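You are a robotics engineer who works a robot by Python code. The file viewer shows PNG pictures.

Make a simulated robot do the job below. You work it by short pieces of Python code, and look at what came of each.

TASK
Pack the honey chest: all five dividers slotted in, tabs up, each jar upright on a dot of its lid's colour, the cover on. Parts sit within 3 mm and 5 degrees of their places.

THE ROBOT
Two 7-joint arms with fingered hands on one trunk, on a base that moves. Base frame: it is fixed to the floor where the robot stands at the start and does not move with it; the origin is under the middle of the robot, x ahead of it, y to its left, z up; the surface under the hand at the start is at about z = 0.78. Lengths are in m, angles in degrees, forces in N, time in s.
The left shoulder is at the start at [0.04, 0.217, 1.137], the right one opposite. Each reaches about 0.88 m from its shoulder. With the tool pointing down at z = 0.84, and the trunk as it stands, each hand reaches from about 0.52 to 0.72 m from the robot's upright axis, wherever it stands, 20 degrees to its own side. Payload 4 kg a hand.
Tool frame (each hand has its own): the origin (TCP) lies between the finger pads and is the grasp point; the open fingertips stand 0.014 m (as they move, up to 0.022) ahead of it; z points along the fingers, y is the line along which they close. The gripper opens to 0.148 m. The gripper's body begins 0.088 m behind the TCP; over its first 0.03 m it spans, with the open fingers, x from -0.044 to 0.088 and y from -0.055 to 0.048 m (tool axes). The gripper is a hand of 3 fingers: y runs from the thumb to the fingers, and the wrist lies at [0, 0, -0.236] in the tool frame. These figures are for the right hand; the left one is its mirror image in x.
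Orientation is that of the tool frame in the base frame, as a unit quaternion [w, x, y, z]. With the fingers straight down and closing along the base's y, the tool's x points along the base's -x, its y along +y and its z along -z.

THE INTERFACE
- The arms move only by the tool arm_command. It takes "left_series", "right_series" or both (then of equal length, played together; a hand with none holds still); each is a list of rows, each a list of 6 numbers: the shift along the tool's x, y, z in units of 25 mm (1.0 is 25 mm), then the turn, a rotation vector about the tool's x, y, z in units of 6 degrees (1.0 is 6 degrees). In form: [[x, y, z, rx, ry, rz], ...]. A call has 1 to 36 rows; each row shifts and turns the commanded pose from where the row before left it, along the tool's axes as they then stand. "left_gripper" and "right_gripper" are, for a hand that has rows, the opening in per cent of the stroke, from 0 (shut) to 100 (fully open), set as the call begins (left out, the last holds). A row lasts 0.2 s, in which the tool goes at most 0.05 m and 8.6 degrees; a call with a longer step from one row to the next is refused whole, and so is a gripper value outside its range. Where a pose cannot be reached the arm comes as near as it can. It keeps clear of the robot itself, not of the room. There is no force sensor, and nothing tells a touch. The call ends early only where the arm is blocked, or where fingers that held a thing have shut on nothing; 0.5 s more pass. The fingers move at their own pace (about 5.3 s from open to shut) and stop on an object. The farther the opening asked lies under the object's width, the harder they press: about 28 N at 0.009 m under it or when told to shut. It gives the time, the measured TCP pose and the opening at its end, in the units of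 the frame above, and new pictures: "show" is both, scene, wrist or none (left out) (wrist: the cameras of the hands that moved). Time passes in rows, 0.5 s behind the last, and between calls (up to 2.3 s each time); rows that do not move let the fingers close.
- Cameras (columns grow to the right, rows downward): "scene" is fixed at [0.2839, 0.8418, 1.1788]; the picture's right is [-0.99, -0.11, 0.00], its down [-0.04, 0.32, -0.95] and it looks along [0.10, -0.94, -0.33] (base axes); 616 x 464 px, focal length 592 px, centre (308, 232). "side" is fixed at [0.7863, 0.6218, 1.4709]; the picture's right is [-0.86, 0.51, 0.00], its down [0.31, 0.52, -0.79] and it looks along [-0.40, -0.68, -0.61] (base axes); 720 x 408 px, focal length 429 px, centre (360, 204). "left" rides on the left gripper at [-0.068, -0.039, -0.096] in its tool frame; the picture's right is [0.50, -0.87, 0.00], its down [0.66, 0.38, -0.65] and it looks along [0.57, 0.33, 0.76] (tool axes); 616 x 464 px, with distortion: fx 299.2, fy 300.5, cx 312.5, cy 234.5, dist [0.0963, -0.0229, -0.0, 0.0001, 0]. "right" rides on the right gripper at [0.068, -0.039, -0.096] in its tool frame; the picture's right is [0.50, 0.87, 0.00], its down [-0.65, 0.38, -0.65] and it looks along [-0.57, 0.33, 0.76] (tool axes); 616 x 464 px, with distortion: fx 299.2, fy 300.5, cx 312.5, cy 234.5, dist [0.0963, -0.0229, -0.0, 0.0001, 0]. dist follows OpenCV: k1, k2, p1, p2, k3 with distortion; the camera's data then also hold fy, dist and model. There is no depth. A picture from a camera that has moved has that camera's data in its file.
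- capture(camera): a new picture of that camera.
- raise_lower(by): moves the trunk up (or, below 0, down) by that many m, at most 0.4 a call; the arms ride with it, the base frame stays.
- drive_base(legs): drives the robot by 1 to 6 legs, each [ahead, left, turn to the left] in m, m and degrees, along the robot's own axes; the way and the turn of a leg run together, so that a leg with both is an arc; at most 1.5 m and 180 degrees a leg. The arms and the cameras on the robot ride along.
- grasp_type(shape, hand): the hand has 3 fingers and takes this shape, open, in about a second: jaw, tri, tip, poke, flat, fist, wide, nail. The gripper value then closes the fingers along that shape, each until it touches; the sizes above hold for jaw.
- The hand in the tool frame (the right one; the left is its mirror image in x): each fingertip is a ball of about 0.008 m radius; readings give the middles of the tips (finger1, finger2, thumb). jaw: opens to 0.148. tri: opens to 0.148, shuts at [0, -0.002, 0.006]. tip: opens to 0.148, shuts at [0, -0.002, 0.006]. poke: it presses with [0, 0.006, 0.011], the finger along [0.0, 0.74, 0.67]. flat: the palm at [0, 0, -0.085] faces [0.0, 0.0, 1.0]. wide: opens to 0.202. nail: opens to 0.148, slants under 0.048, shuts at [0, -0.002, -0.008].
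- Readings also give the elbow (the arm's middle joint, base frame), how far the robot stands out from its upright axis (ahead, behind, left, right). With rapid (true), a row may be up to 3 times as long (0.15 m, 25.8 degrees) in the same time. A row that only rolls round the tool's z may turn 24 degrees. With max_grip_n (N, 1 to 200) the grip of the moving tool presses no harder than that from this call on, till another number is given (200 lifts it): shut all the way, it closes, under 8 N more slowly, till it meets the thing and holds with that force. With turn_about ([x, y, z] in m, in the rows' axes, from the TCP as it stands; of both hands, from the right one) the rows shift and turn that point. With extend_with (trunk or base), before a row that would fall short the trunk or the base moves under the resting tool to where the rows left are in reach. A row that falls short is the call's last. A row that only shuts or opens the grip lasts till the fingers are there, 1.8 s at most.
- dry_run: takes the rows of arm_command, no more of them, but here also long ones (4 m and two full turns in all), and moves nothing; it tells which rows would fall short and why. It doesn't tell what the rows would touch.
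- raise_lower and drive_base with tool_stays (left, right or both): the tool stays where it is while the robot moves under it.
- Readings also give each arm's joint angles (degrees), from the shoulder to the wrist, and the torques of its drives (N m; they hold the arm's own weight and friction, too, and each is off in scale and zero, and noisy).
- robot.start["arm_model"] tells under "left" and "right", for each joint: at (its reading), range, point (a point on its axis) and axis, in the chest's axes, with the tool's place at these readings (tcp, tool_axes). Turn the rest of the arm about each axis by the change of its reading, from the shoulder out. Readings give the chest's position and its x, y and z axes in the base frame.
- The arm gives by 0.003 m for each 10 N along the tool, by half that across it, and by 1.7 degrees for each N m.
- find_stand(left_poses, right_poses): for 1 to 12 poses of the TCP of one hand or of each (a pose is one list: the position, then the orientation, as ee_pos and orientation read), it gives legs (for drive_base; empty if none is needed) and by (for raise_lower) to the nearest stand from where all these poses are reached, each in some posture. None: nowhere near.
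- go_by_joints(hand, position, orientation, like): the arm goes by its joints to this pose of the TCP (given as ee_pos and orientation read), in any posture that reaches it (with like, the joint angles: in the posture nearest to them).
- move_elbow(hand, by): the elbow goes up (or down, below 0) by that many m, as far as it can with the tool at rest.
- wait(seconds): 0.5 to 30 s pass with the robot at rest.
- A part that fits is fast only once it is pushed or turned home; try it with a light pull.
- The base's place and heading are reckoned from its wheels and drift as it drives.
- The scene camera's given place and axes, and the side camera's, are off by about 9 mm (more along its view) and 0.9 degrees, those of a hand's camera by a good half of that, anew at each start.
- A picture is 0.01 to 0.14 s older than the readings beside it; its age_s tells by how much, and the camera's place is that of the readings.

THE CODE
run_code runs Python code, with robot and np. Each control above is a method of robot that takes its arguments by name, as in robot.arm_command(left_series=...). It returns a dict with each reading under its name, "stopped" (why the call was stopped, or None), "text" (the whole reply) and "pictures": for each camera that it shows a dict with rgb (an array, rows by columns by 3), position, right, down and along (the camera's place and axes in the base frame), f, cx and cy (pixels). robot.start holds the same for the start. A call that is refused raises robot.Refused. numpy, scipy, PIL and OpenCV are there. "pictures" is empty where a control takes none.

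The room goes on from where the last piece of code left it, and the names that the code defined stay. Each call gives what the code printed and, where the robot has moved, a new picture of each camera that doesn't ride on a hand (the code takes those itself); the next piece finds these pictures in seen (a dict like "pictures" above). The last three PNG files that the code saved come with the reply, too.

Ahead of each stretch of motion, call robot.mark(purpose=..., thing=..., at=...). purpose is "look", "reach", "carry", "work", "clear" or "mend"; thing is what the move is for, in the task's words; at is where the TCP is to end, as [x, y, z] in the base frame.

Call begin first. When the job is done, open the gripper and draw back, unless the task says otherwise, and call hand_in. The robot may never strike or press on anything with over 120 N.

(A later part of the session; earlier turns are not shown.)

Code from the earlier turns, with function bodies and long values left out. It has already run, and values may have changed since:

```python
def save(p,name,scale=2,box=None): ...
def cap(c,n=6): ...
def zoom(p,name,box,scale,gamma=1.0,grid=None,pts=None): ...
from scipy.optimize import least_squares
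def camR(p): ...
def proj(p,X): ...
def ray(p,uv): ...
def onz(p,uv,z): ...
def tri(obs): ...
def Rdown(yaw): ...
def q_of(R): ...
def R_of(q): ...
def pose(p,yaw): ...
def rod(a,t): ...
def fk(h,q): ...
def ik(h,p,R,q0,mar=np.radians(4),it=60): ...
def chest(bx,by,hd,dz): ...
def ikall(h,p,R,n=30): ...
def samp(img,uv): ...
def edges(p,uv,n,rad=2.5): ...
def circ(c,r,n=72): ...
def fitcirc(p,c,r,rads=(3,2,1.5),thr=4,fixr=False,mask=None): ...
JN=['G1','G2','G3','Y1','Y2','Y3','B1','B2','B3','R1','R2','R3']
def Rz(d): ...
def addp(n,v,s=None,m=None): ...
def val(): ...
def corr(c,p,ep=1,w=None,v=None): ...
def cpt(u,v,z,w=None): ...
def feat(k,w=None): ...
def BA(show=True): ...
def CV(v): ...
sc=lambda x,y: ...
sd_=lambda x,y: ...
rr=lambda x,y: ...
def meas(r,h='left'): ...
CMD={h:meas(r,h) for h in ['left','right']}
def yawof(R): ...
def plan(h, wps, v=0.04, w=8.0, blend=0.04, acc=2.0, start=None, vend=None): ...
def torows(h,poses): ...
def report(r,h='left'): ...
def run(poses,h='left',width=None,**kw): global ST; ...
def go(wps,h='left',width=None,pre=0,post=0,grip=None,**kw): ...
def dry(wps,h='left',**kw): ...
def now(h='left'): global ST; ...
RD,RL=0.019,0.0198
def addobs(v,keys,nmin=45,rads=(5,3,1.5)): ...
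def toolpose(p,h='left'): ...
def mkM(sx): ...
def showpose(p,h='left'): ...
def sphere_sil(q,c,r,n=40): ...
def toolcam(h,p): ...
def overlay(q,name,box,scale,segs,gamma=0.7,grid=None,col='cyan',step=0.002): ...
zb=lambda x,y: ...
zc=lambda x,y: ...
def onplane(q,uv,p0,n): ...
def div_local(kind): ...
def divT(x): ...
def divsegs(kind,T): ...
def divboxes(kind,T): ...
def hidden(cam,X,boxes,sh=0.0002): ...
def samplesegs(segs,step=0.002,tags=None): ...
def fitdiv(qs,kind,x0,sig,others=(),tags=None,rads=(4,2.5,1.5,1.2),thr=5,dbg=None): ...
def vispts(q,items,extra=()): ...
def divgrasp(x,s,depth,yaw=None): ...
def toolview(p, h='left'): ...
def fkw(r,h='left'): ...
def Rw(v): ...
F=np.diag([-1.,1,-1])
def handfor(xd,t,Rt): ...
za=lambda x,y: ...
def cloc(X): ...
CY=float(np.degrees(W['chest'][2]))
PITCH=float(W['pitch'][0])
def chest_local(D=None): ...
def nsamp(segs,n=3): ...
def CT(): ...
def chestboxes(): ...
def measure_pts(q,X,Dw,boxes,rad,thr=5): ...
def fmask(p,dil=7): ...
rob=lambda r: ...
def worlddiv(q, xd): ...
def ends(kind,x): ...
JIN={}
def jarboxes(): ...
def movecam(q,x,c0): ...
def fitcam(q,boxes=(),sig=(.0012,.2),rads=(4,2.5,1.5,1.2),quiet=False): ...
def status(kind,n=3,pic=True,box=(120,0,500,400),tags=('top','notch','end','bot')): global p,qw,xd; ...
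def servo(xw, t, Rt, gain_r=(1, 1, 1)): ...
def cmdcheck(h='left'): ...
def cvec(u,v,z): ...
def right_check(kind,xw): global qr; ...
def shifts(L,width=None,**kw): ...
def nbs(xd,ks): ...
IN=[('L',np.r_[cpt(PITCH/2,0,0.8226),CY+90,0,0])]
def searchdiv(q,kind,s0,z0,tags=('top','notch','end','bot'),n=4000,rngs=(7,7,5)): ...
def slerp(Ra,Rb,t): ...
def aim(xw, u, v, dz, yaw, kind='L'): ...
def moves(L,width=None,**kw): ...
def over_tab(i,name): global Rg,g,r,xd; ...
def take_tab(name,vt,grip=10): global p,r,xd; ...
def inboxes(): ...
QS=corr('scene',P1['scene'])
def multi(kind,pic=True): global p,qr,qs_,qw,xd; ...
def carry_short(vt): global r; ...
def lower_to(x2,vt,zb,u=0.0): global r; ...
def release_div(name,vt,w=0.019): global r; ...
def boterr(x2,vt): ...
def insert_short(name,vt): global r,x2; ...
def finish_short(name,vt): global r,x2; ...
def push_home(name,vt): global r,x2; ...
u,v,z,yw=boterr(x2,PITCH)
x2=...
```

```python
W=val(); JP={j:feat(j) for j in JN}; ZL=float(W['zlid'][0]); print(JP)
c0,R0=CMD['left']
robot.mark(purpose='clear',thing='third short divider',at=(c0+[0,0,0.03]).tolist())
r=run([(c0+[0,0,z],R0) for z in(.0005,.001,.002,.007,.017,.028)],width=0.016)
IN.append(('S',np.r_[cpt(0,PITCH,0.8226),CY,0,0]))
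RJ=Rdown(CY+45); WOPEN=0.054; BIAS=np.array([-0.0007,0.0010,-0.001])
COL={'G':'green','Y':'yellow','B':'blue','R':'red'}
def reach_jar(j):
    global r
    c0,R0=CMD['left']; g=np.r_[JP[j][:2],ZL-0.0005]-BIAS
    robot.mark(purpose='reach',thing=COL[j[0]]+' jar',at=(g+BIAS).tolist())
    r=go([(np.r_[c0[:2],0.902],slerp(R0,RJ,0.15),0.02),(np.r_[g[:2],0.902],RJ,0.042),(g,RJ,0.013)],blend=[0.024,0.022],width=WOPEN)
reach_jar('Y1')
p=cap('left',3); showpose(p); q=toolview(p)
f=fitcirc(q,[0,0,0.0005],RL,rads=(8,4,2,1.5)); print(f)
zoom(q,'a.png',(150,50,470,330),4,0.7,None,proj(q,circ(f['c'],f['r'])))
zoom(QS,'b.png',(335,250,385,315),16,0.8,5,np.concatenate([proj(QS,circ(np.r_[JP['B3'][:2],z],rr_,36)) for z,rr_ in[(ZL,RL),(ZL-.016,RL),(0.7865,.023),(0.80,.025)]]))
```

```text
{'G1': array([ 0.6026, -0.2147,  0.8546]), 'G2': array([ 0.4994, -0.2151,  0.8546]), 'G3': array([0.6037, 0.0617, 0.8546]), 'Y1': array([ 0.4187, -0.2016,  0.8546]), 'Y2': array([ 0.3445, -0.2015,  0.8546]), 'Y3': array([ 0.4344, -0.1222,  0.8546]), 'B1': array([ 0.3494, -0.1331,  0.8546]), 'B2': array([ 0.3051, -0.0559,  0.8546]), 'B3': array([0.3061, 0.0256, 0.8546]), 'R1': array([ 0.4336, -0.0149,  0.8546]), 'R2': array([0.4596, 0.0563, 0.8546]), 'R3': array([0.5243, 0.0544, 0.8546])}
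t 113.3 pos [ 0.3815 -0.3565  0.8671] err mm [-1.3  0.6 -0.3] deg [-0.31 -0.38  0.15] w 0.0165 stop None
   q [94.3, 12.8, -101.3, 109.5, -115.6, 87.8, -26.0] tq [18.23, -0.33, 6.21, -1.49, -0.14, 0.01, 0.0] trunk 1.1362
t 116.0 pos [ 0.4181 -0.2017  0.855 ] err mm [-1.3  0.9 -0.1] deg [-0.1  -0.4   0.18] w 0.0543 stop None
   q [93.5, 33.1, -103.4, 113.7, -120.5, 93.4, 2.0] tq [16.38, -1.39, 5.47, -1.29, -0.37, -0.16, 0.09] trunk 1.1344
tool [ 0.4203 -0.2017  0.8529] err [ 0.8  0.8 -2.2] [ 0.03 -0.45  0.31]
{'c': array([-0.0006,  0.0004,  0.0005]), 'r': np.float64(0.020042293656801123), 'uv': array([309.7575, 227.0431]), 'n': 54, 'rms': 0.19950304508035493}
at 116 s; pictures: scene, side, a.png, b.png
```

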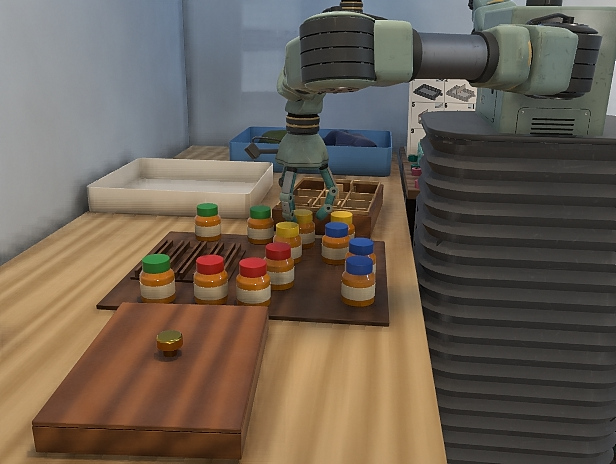

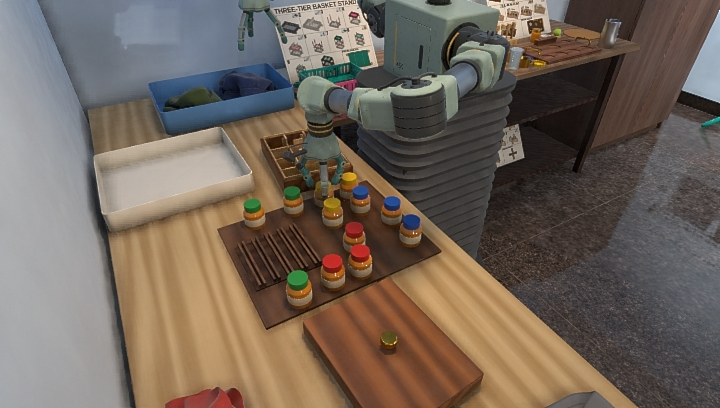

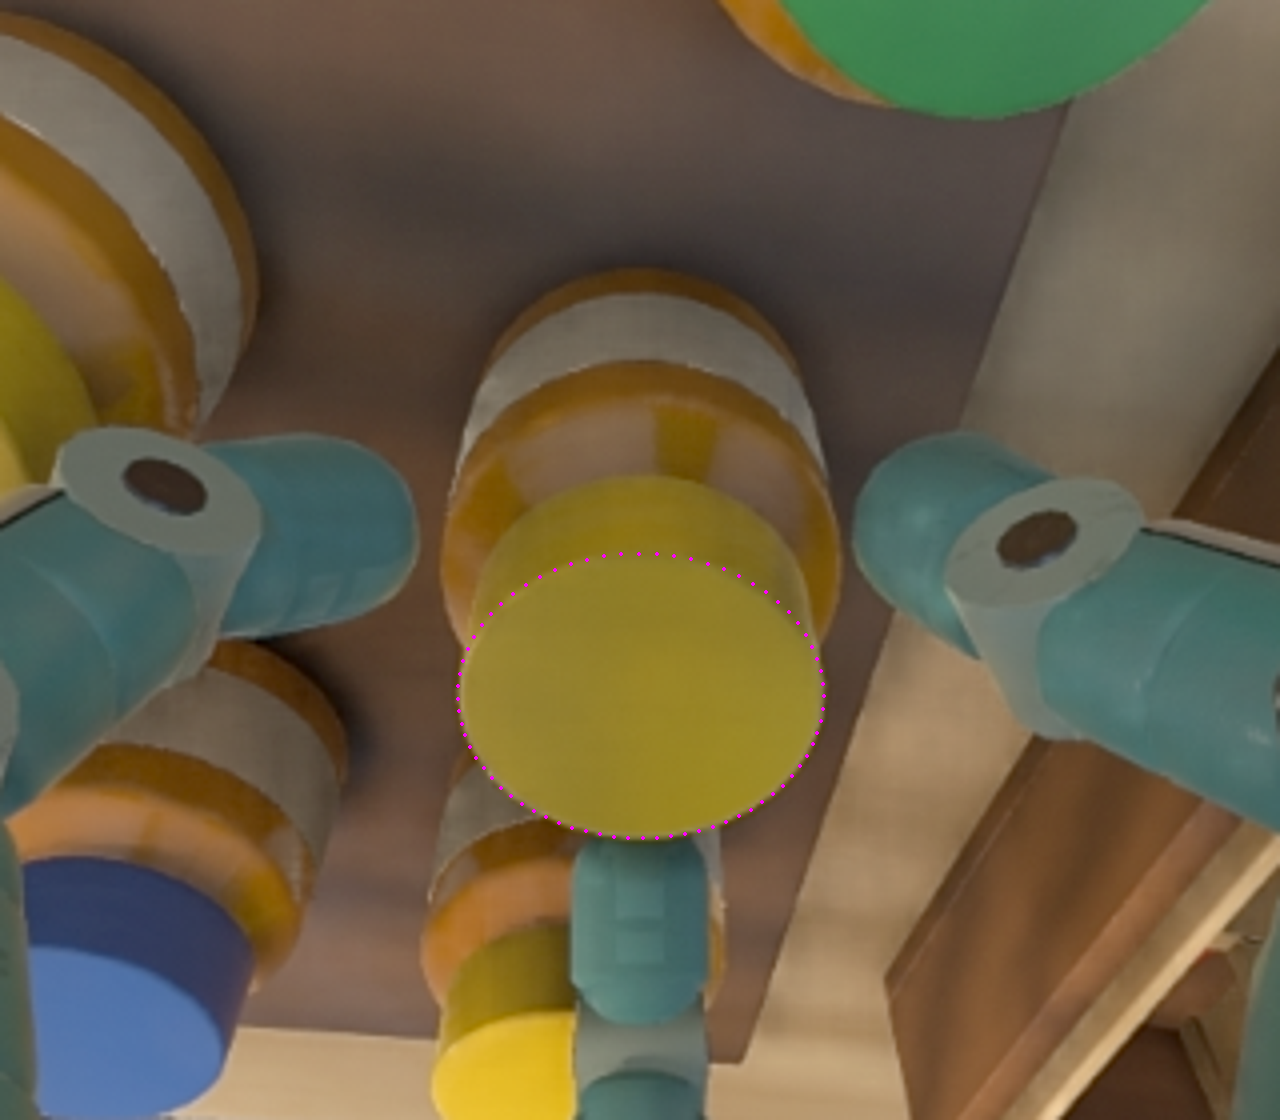

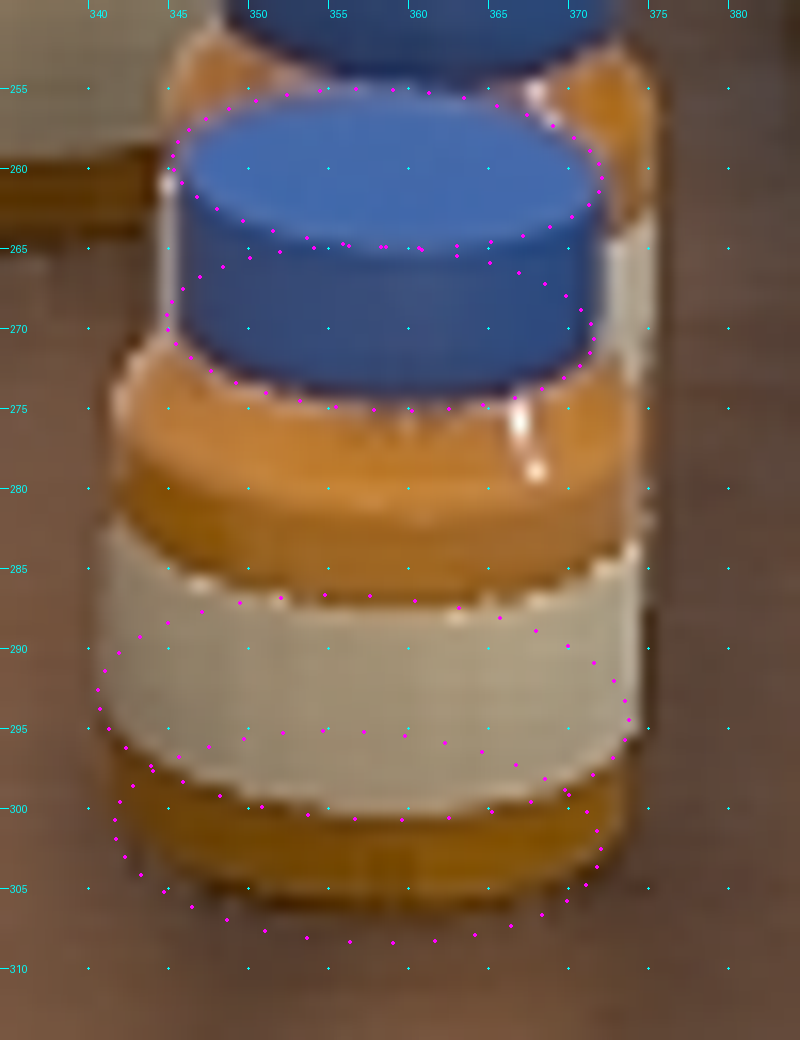

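```python
RINGS=[[RL,0.0,180],[RL,-0.0155,62],[0.0253,-0.0335,60],[0.0253,-0.0545,55]]
def ringpts(x,rings=None):
    R=Rw([x[3],x[4],0]); P=[];D=[];I=[]
    for k,(r_,z,half) in enumerate(rings or RINGS):
        a=np.radians(-30+np.arange(-half,half,5.)); P.append(np.c_[r_*np.cos(a),r_*np.sin(a),z+0*a]); D.append(np.c_[-np.sin(a),np.cos(a),0*a]); I+=[k]*len(a)
    return x[:3]+np.concatenate(P)@R.T,np.concatenate(D)@R.T,np.array(I)
def meas2(q,X,Dw,rad,thr=3):
    uv=proj(q,X); t=proj(q,X+1e-4*Dw)-uv; n=np.c_[t[:,1],-t[:,0]]; n/=np.linalg.norm(n,axis=1)[:,None]; e,g=edges(q,uv,n,rad); return g>thr,e,n
p=cap('left',8); q=toolview(p)
up=F@toolpose(p)[1].T@[0,0,1.]; tl=np.degrees([-up[1],up[0]]); print(tl)
y=np.array([0,0,0.001,-0.0155,-0.0335,-0.0545,0.0253,RL])
mkr=lambda y:[[y[7],0,180],[y[7],y[3],62],[y[6],y[4],60],[y[6],y[5],55]]
for rad in(4,2,1.5):
    X,Dw,I=ringpts(np.r_[y[:3],tl],mkr(y)); ok,e,n=meas2(q,X,Dw,rad)
    s=least_squares(lambda y:np.r_[rob(((proj(q,ringpts(np.r_[y[:3],tl],mkr(y))[0])-e)*n).sum(1)[ok])/0.4,(y[2]-0.0008)/.0005,(y[7]-RL)/.0002],y,x_scale=1e-3); y=s.x
print(y*1e3,ok.sum(),np.sqrt((s.fun**2).mean())*.4); RINGS=mkr(y); HJ=0.066
def fitjar(q,x0,sig=(.003,.003,.002,3,3),rads=(7,4,2,1.5),quiet=False):
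    x=np.array(x0,float); x0=x.copy(); sig=np.array(sig)
    for rad in rads:
        X,Dw,I=ringpts(x); ok,e,n=meas2(q,X,Dw,rad); f=lambda x:((proj(q,ringpts(x)[0])-e)*n).sum(1)[ok]
        k=max(1,rad/2); s=least_squares(lambda x:np.r_[rob(f(x)/k)/0.4,(x-x0)/sig],x,x_scale=sig); x=s.x
    res=f(x); inl=int((abs(res)<.6).sum())
    if not quiet: print('jar in hand mm',(x[:3]*1e3).round(1),'tilt',x[3:].round(2),'bottom',((x[:3]+Rw([x[3],x[4],0])@[0,0,-HJ])*1e3).round(1),'inl',inl,'/',len(ok))
    assert inl>80
    return x
xj=fitjar(q,[0,0,0.001,0,0])
def grip_jar():
    global r,xj,p
    p=cap('left',2); xj=fitjar(toolview(p),[0,0,0.001,*tl],sig=(.003,.003,.0015,.3,.3)); assert np.hypot(*xj[:2])<0.005
    c0,R0=CMD['left']; d=R0@F@[xj[0],xj[1],0]
    if np.linalg.norm(d)<0.0008: d*=0
    r=run([(c0+d,R0)]*2,width=0,max_grip_n=15)
    p=cap('left',2); xj=fitjar(toolview(p),np.r_[0,0,xj[2:]]); assert r['left_width']>0.03
grip_jar(); print(r['left_fingertips'])
q=toolview(p); zoom(q,'a.png',(150,50,470,330),4,0.7,None,proj(q,ringpts(xj)[0]))
```

```text
[0.2653 0.3675]
[ -0.2497   0.1336   0.9345 -15.568  -33.2855 -53.7988  25.1014  19.9102] 138 0.2619325448916435
jar in hand mm [-0.2  0.2  0.9] tilt [0.18 0.4 ] bottom [ -0.7   0.4 -65.1] inl 128 / 143
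jar in hand mm [-0.2  0.1  0.9] tilt [0.2  0.42] bottom [ -0.7   0.4 -65.1] inl 127 / 143
t 117.6 pos [ 0.4179 -0.2018  0.8547] err mm [-1.5  0.8 -0.4] deg [-0.1  -0.4   0.18] w 0.0352 stop None
   q [93.5, 33.1, -103.4, 113.7, -120.6, 93.4, 2.0] tq [17.27, -0.26, 5.17, -1.52, -0.28, -0.02, -0.05] trunk 1.1344
jar in hand mm [-0.2 -0.   1.1] tilt [0.28 0.28] bottom [ -0.5   0.3 -64.9] inl 126 / 143
[[-0.0212, 0.0124, 0.0065], [0.0217, 0.0131, 0.0049], [-0.0002, -0.0252, 0.0042]]
at 118 s; pictures: scene, side, a.png
```

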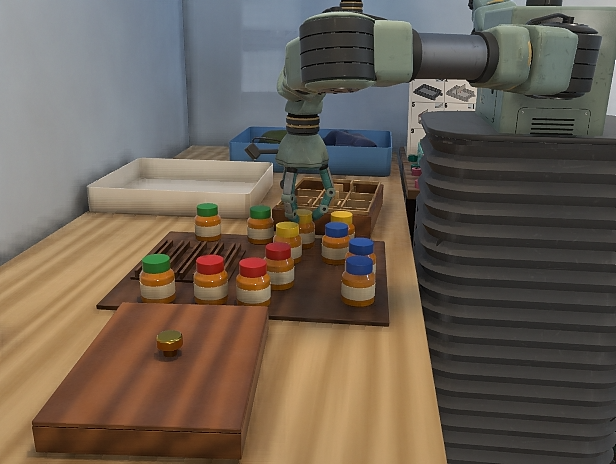

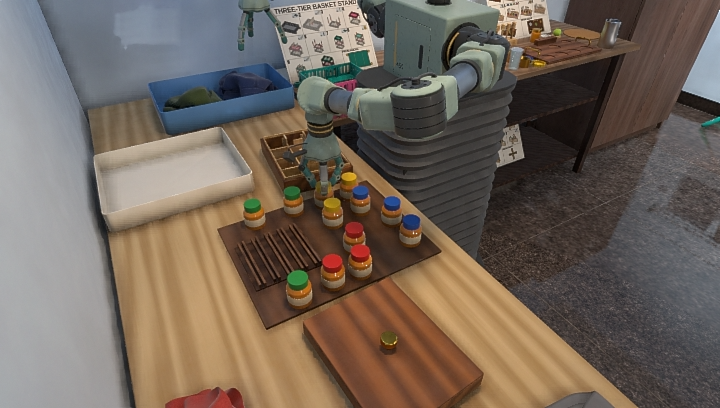

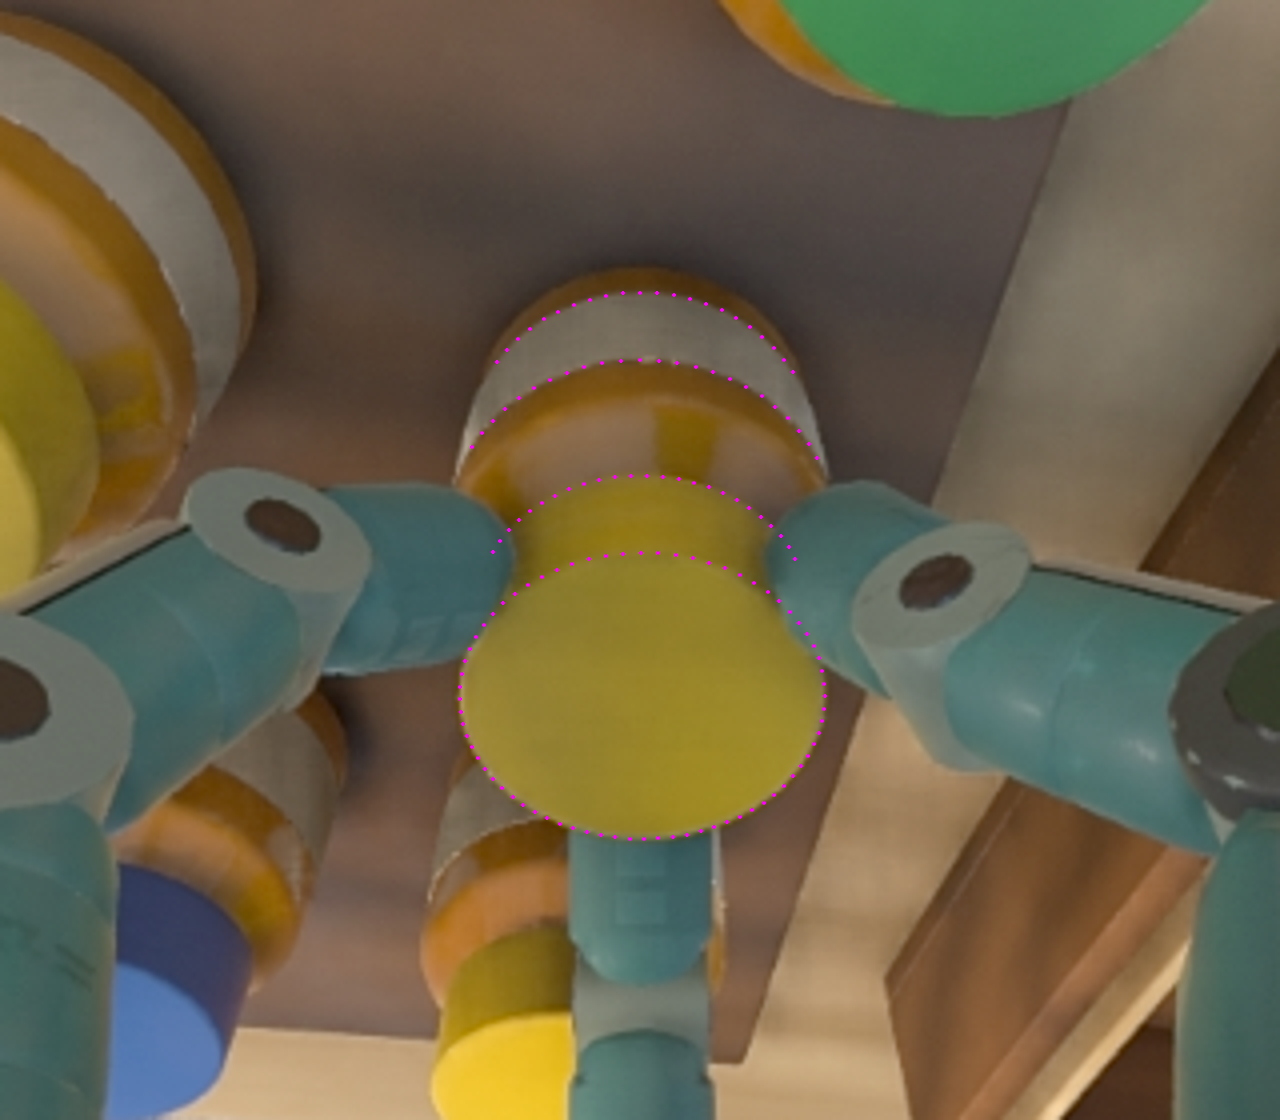

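```python
def jar_world(pic=False):
    global p,xj,qw
    p=cap('left',3); qt=toolview(p); xj=fitjar(qt,xj)
    def tow(qw,X): return qw['position']+camR(qw)@camR(qt).T@(X-qt['position'])
    qw=corr('left',p); top=tow(qw,xj[:3])
    bx=[((top,Rz(a)),np.array([-.02,-.02,-HJ]),np.array([.02,.02,0.001])) for a in(0,30,60)]
    qw=fitcam(qw,bx,sig=(.001,.12),rads=(5,3,1.5,1.2))
    top=tow(qw,xj[:3]); bot=tow(qw,xj[:3]+Rw([xj[3],xj[4],0])@[0,0,-HJ])
    if pic: T=CT(); overlay(qw,'a.png',(0,0,616,464),2,[(T[0]+T[1]@a,T[0]+T[1]@b) for a,b,t in chest_local()[0] if t!='rib'],step=.004)
    return top,bot
def carry_jar(j,d,ztop=0.936):
    global r
    c0,R0=CMD['left']; t=feat(d); off=RJ@F@(xj[:3]+Rw([xj[3],xj[4],0])@[0,0,-HJ/2]); g=np.r_[t[:2]-off[:2],ZL-xj[2]]-BIAS
    robot.mark(purpose='carry',thing=COL[j[0]]+' jar',at=(g+BIAS).tolist())
    wps=[(np.r_[c0[:2],ztop],RJ,0.022),(np.r_[g[:2],ztop],RJ,0.04),(g+[0,0,0.060],RJ,0.015)]
    t_=robot.dry_run(left_series=torows('left',plan('left',wps+[(g,RJ,.02)],blend=[.036,.03,.001])))['text']; assert t_.startswith('every'),t_
    r=go(wps,blend=[.036,.03])
def offs(d,top,bot):
    e=[Rz(-CY)@(x-feat(d))*1e3 for x in(top,bot)]; print('vs dot: top',e[0].round(1),'bottom',e[1].round(1)); return e
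carry_jar('Y1','d20'); top,bot=jar_world(True); et,eb=offs('d20',top,bot)
```

```text
t 120.9 pos [ 0.4291 -0.5152  0.9149] err mm [0.4 1.9 0.5] deg [-0.1  -0.4   0.18] w 0.0353 stop None
   q [97.6, -16.1, -97.5, 67.0, -111.4, 101.0, 0.2] tq [18.17, 1.05, 5.63, -2.05, -0.42, -0.09, 0.02] trunk 1.1348
jar in hand mm [-0.3  0.6  1.1] tilt [-0.82 -0.17] bottom [ -0.1  -0.3 -64.9] inl 117 / 143
cam shift mm [-0.15  0.37 -1.48] deg [-0.04  0.12 -0.09] n 208 inl 205 rms 0.20
vs dot: top [  0.8   1.2 126.5] bottom [ 2.1  0.7 60.5]
at 121 s; pictures: scene, side, a.png
```

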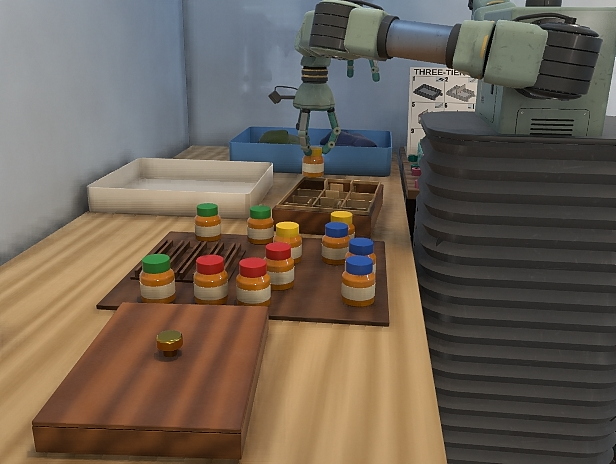

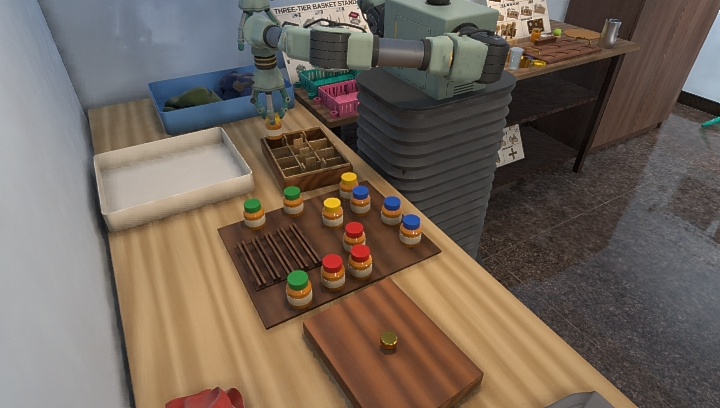

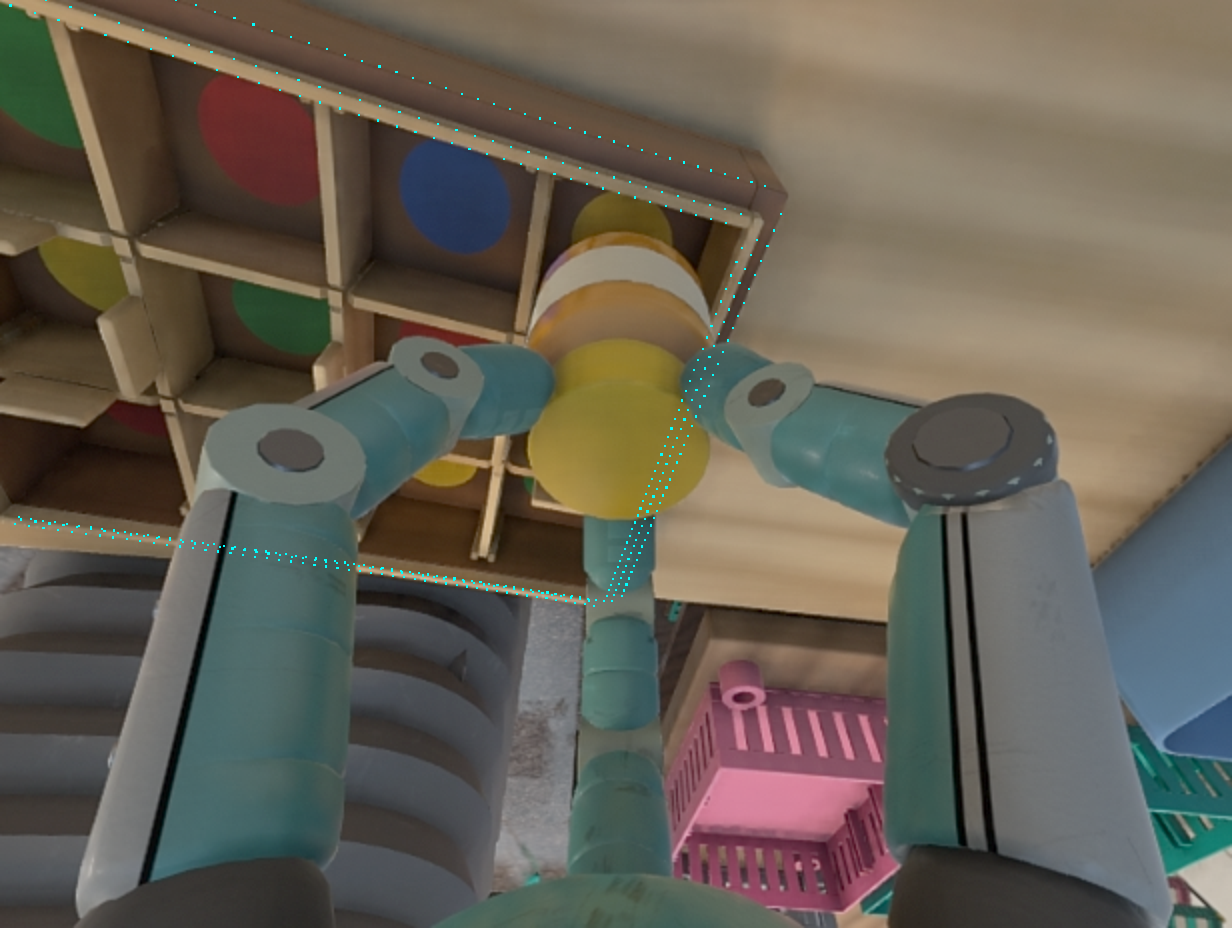

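```python
def lower_jar(d,et,eb,zend=0.0):
    global r
    c0,R0=CMD['left']; e=0.8*eb+0.2*et; dz=zend-eb[2]; assert np.hypot(*e[:2])<6 and np.hypot(*(et-eb)[:2])<4
    r=go([(c0+cvec(-e[0],-e[1],-6),R0,0.008),(c0+cvec(-e[0]-0.5,-e[1],dz+10),R0,0.016),(c0+cvec(-e[0]-0.6,-e[1],dz),R0,0.007)],blend=0.004,acc=1.0)
    return offs(d,*jar_world(True))
et,eb=lower_jar('d20',et,eb)
```

```text
t 122.4 pos [ 0.4265 -0.5167  0.8551] err mm [0.4 1.  1.2] deg [-0.1  -0.4   0.18] w 0.0353 stop None
   q [91.3, -16.6, -100.7, 66.9, -114.1, 96.0, 3.3] tq [18.24, -0.55, 5.3, -1.5, -0.44, -0.1, 0.1] trunk 1.1348
jar in hand mm [-0.2  0.5  1.3] tilt [-0.69 -0.18] bottom [ -0.   -0.3 -64.7] inl 89 / 143
cam shift mm [-1.43  0.83  0.96] deg [-0.01  0.05 -0.05] n 159 inl 157 rms 0.22
vs dot: top [-2.1 -0.4 66.8] bottom [-0.9 -0.8  0.8]
at 122 s; pictures: scene, side, a.png
```

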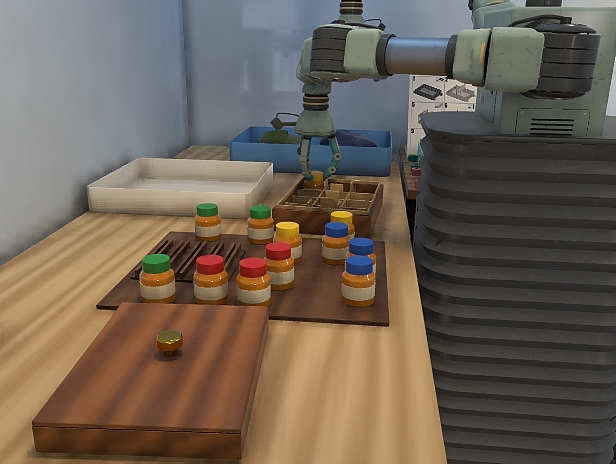

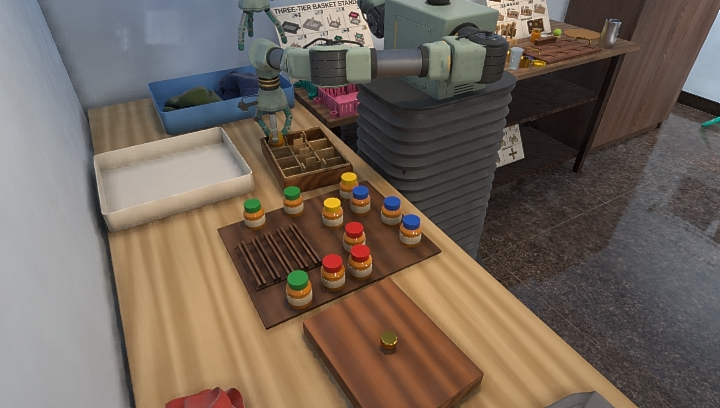

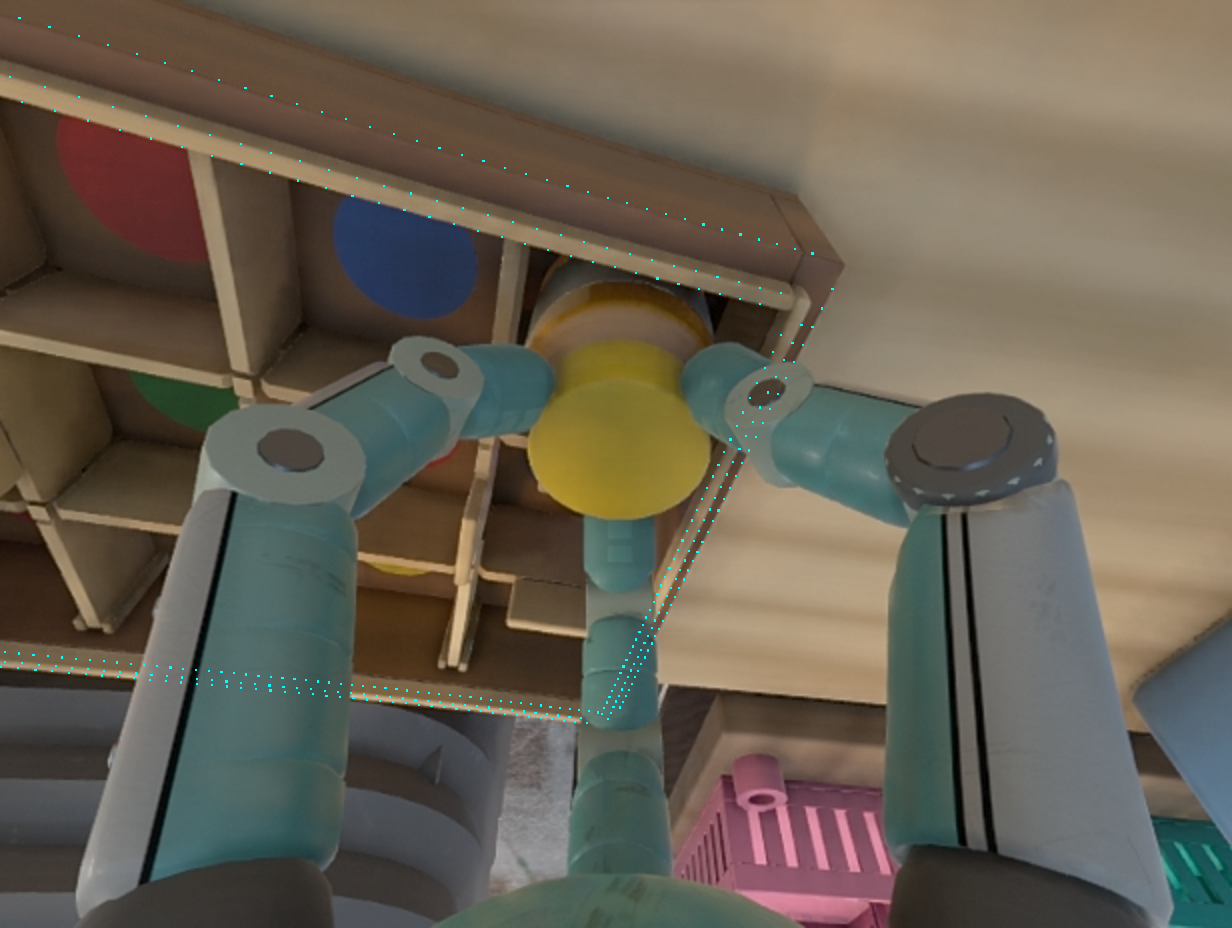

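```python
def fitjar(q,x0,sig=(.003,.003,.002,3,3),rads=(7,4,2,1.5),quiet=False):
    x=np.array(x0,float); x0=x.copy(); sig=np.array(sig)
    for rad in rads:
        X,Dw,I=ringpts(x); ok,e,n=meas2(q,X,Dw,rad); f=lambda x:((proj(q,ringpts(x)[0])-e)*n).sum(1)[ok]
        k=max(1,rad/2); s=least_squares(lambda x:np.r_[rob(f(x)/k)/0.4,(x-x0)/sig],x,x_scale=sig); x=s.x
    res=f(x); inl=int((abs(res)<.6).sum())
    if not quiet: print('jar in hand mm',(x[:3]*1e3).round(1),'tilt',x[3:].round(2),'inl',inl,'/',len(ok))
    assert inl>60
    return x
r=shifts([(0.7,0.6,-1.9)])
et,eb=offs('d20',*jar_world())
def release_jar(j,d):
    global r
    c0,R0=CMD['left']; robot.mark(purpose='clear',thing=COL[j[0]]+' jar',at=(c0+[0,0,0.04]).tolist())
    r=run([(c0,R0)],width=WOPEN)
    top,bot=jar_world(True); e=offs(d,top,bot); JIN[d]=top; return e
release_jar('Y1','d20')
```

```text
t 123.1 pos [ 0.4265 -0.5169  0.8539] err mm [-0.4  0.2  1.9] deg [-0.1  -0.4   0.18] w 0.0354 stop None
   q [91.2, -16.5, -100.7, 67.0, -114.2, 95.8, 3.4] tq [16.99, -0.03, 4.77, -1.72, -0.24, 0.17, 0.04] trunk 1.1349
jar in hand mm [-0.3  0.6  1.3] tilt [-0.73  0.07] inl 99 / 143
cam shift mm [-0.56  0.35 -0.53] deg [-0.1   0.03 -0.05] n 159 inl 158 rms 0.21
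vs dot: top [-1.9 -0.1 65.5] bottom [-0.8 -0.7 -0.5]
t 124.7 pos [ 0.4276 -0.5157  0.8522] err mm [0.7 1.4 0.2] deg [-0.1  -0.4   0.18] w 0.0556 stop None
   q [91.1, -16.7, -100.8, 66.8, -114.2, 95.8, 3.3] tq [18.24, -0.18, 4.77, -1.51, -0.4, -0.04, 0.04] trunk 1.1348
jar in hand mm [ 0.2 -0.4  1.6] tilt [0.43 0.49] inl 102 / 143
cam shift mm [-1.21  0.29  0.66] deg [0.05 0.03 0.02] n 149 inl 148 rms 0.20
vs dot: top [-0.9 -0.6 65.4] bottom [-1.1 -0.7 -0.6]
at 125 s; pictures: scene, side, a.png
```

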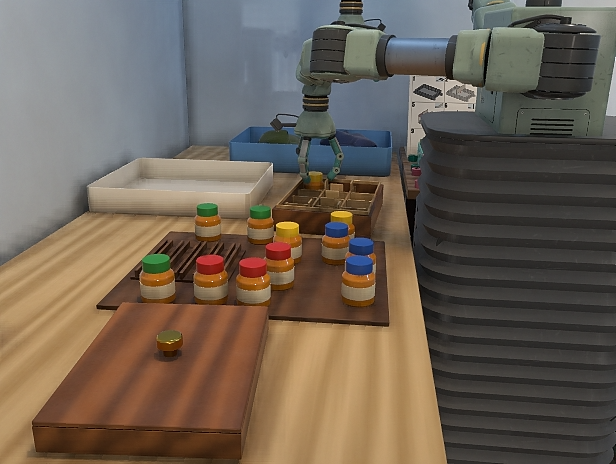

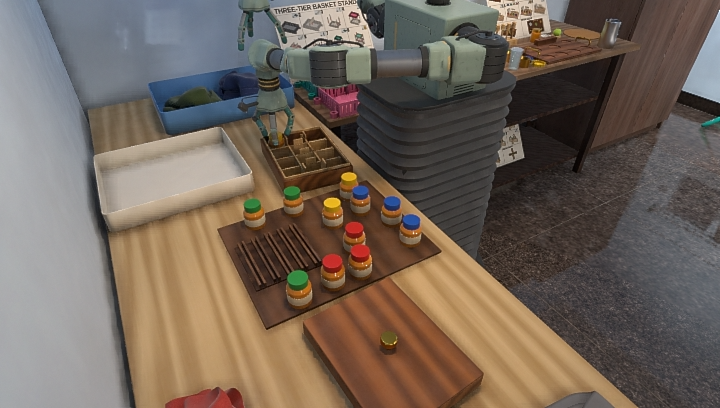

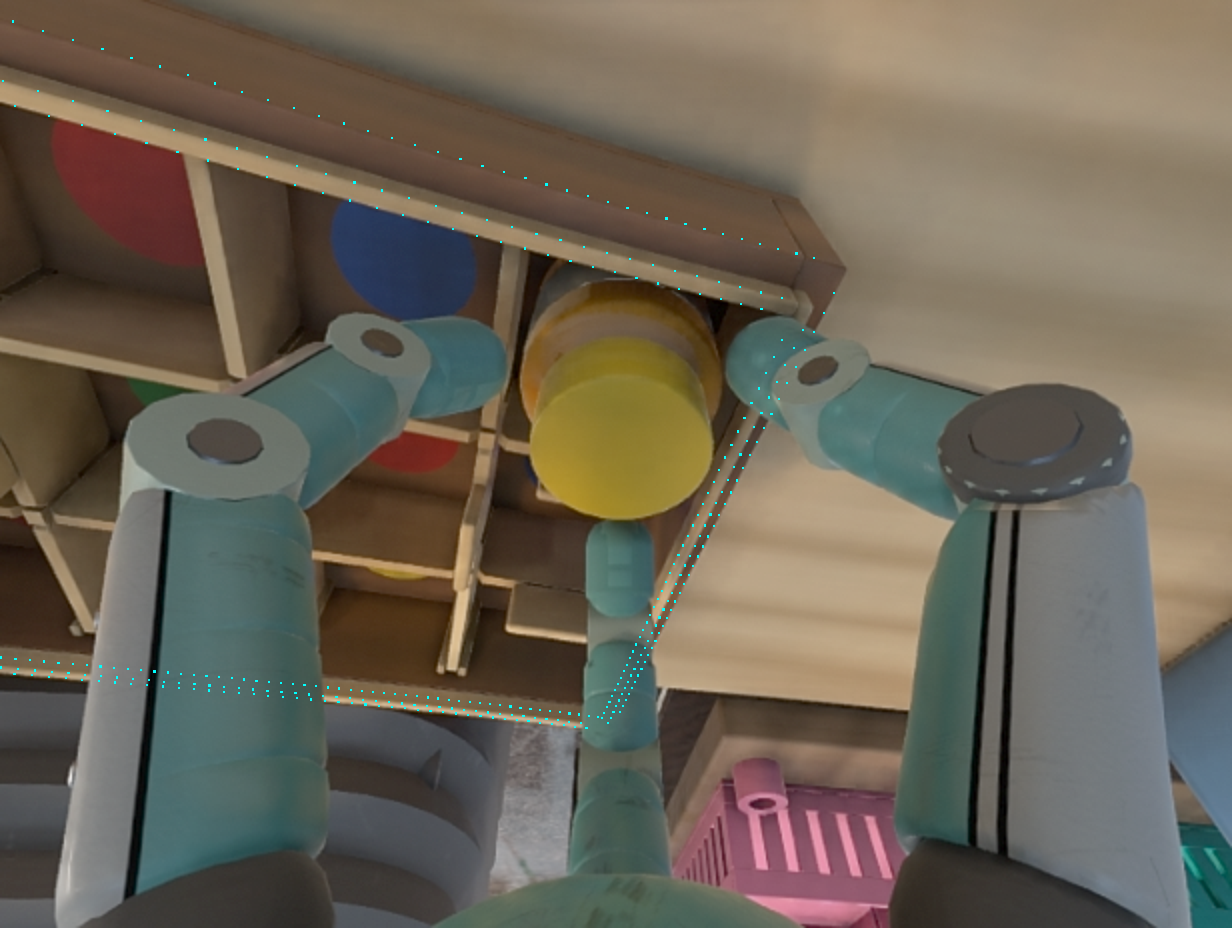

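```python
DRIFT=np.array([0.0,-0.3])
def lower_jar(d,et,eb,zend=-1.0):
    global r
    c0,R0=CMD['left']; e=0.9*eb+0.1*et; dz=zend-eb[2]; assert np.hypot(*e[:2])<6 and np.hypot(*(et-eb)[:2])<4 and 55<eb[2]<66
    r=go([(c0+cvec(-e[0],-e[1],-6),R0,0.008),(c0+cvec(-e[0]-DRIFT[0],-e[1]-DRIFT[1],dz+9),R0,0.016),(c0+cvec(-e[0]-DRIFT[0],-e[1]-DRIFT[1],dz),R0,0.007)],blend=0.004,acc=1.0)
    return offs(d,*jar_world(True))
RES={}
def place_jar(j,d):
    print('=====',j,d)
    reach_jar(j); grip_jar(); carry_jar(j,d)
    et,eb=offs(d,*jar_world(True)); et,eb=lower_jar(d,et,eb)
    assert np.hypot(*eb[:2])<2.0 and eb[2]<1.2,'check'
    RES[d]=release_jar(j,d)
place_jar('B1','d10'); place_jar('G2','d00')
```

```text
===== B1 d10
t 128.9 pos [ 0.349  -0.1342  0.8539] err mm [-1.1 -0.1 -1.2] deg [-0.1  -0.4   0.18] w 0.0539 stop None
   q [93.8, 46.9, -105.3, 131.3, -125.2, 94.2, 5.8] tq [13.84, -1.75, 4.96, -0.49, -0.31, 0.01, 0.01] trunk 1.136
jar in hand mm [1.2 0.1 0.7] tilt [0.41 0.28] inl 128 / 143
t 129.9 pos [ 0.3493 -0.1338  0.8536] err mm [-1.6 -0.6 -1.5] deg [-0.1  -0.4   0.18] w 0.0303 stop None
   q [93.9, 46.9, -105.3, 131.1, -125.2, 94.2, 5.6] tq [14.22, -0.95, 4.82, -0.89, -0.21, 0.07, 0.06] trunk 1.136
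jar in hand mm [0.3 0.6 0.5] tilt [0.43 0.21] inl 123 / 143
t 133.8 pos [ 0.3686 -0.5117  0.9159] err mm [ 0.6 -0.1  0.8] deg [-0.1  -0.4   0.18] w 0.0328 stop None
   q [97.6, -14.1, -95.6, 82.5, -113.4, 100.5, 14.2] tq [17.06, 1.85, 5.99, -1.74, -0.34, -0.02, 0.06] trunk 1.1373
jar in hand mm [0.3 1.  1.7] tilt [-0.25 -0.19] inl 120 / 143
cam shift mm [-1.76  0.39 -0.57] deg [-0.03 -0.01 -0.03] n 168 inl 167 rms 0.19
vs dot: top [  0.2  -0.3 127.6] bottom [ 1.1 -0.2 61.6]
t 135.9 pos [ 0.3679 -0.51    0.8529] err mm [0.8 1.  0.4] deg [-0.1  -0.4   0.18] w 0.0328 stop None
   q [91.2, -14.5, -100.1, 82.1, -117.0, 95.5, 16.9] tq [17.16, 0.21, 5.65, -1.3, -0.34, 0.05, -0.07] trunk 1.1373
jar in hand mm [0.5 0.8 2.3] tilt [-0.59 -0.47] inl 94 / 143
cam shift mm [-0.28 -0.15 -0.92] deg [-0.06  0.01 -0.01] n 156 inl 149 rms 0.25
vs dot: top [ 0.6  0.6 65.8] bottom [ 2.   0.5 -0.2]
Traceback (most recent call last):
  File "code71", line 15, in <module>
    place_jar('B1','d10'); place_jar('G2','d00')
    ~~~~~~~~~^^^^^^^^^^^^
  File "code71", line 13, in place_jar
    assert np.hypot(*eb[:2])<2.0 and eb[2]<1.2,'check'
           ^^^^^^^^^^^^^^^^^^^^^^^^^^^^^^^^^^^
AssertionError: check
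at 136 s; pictures: scene, side, a.png
```

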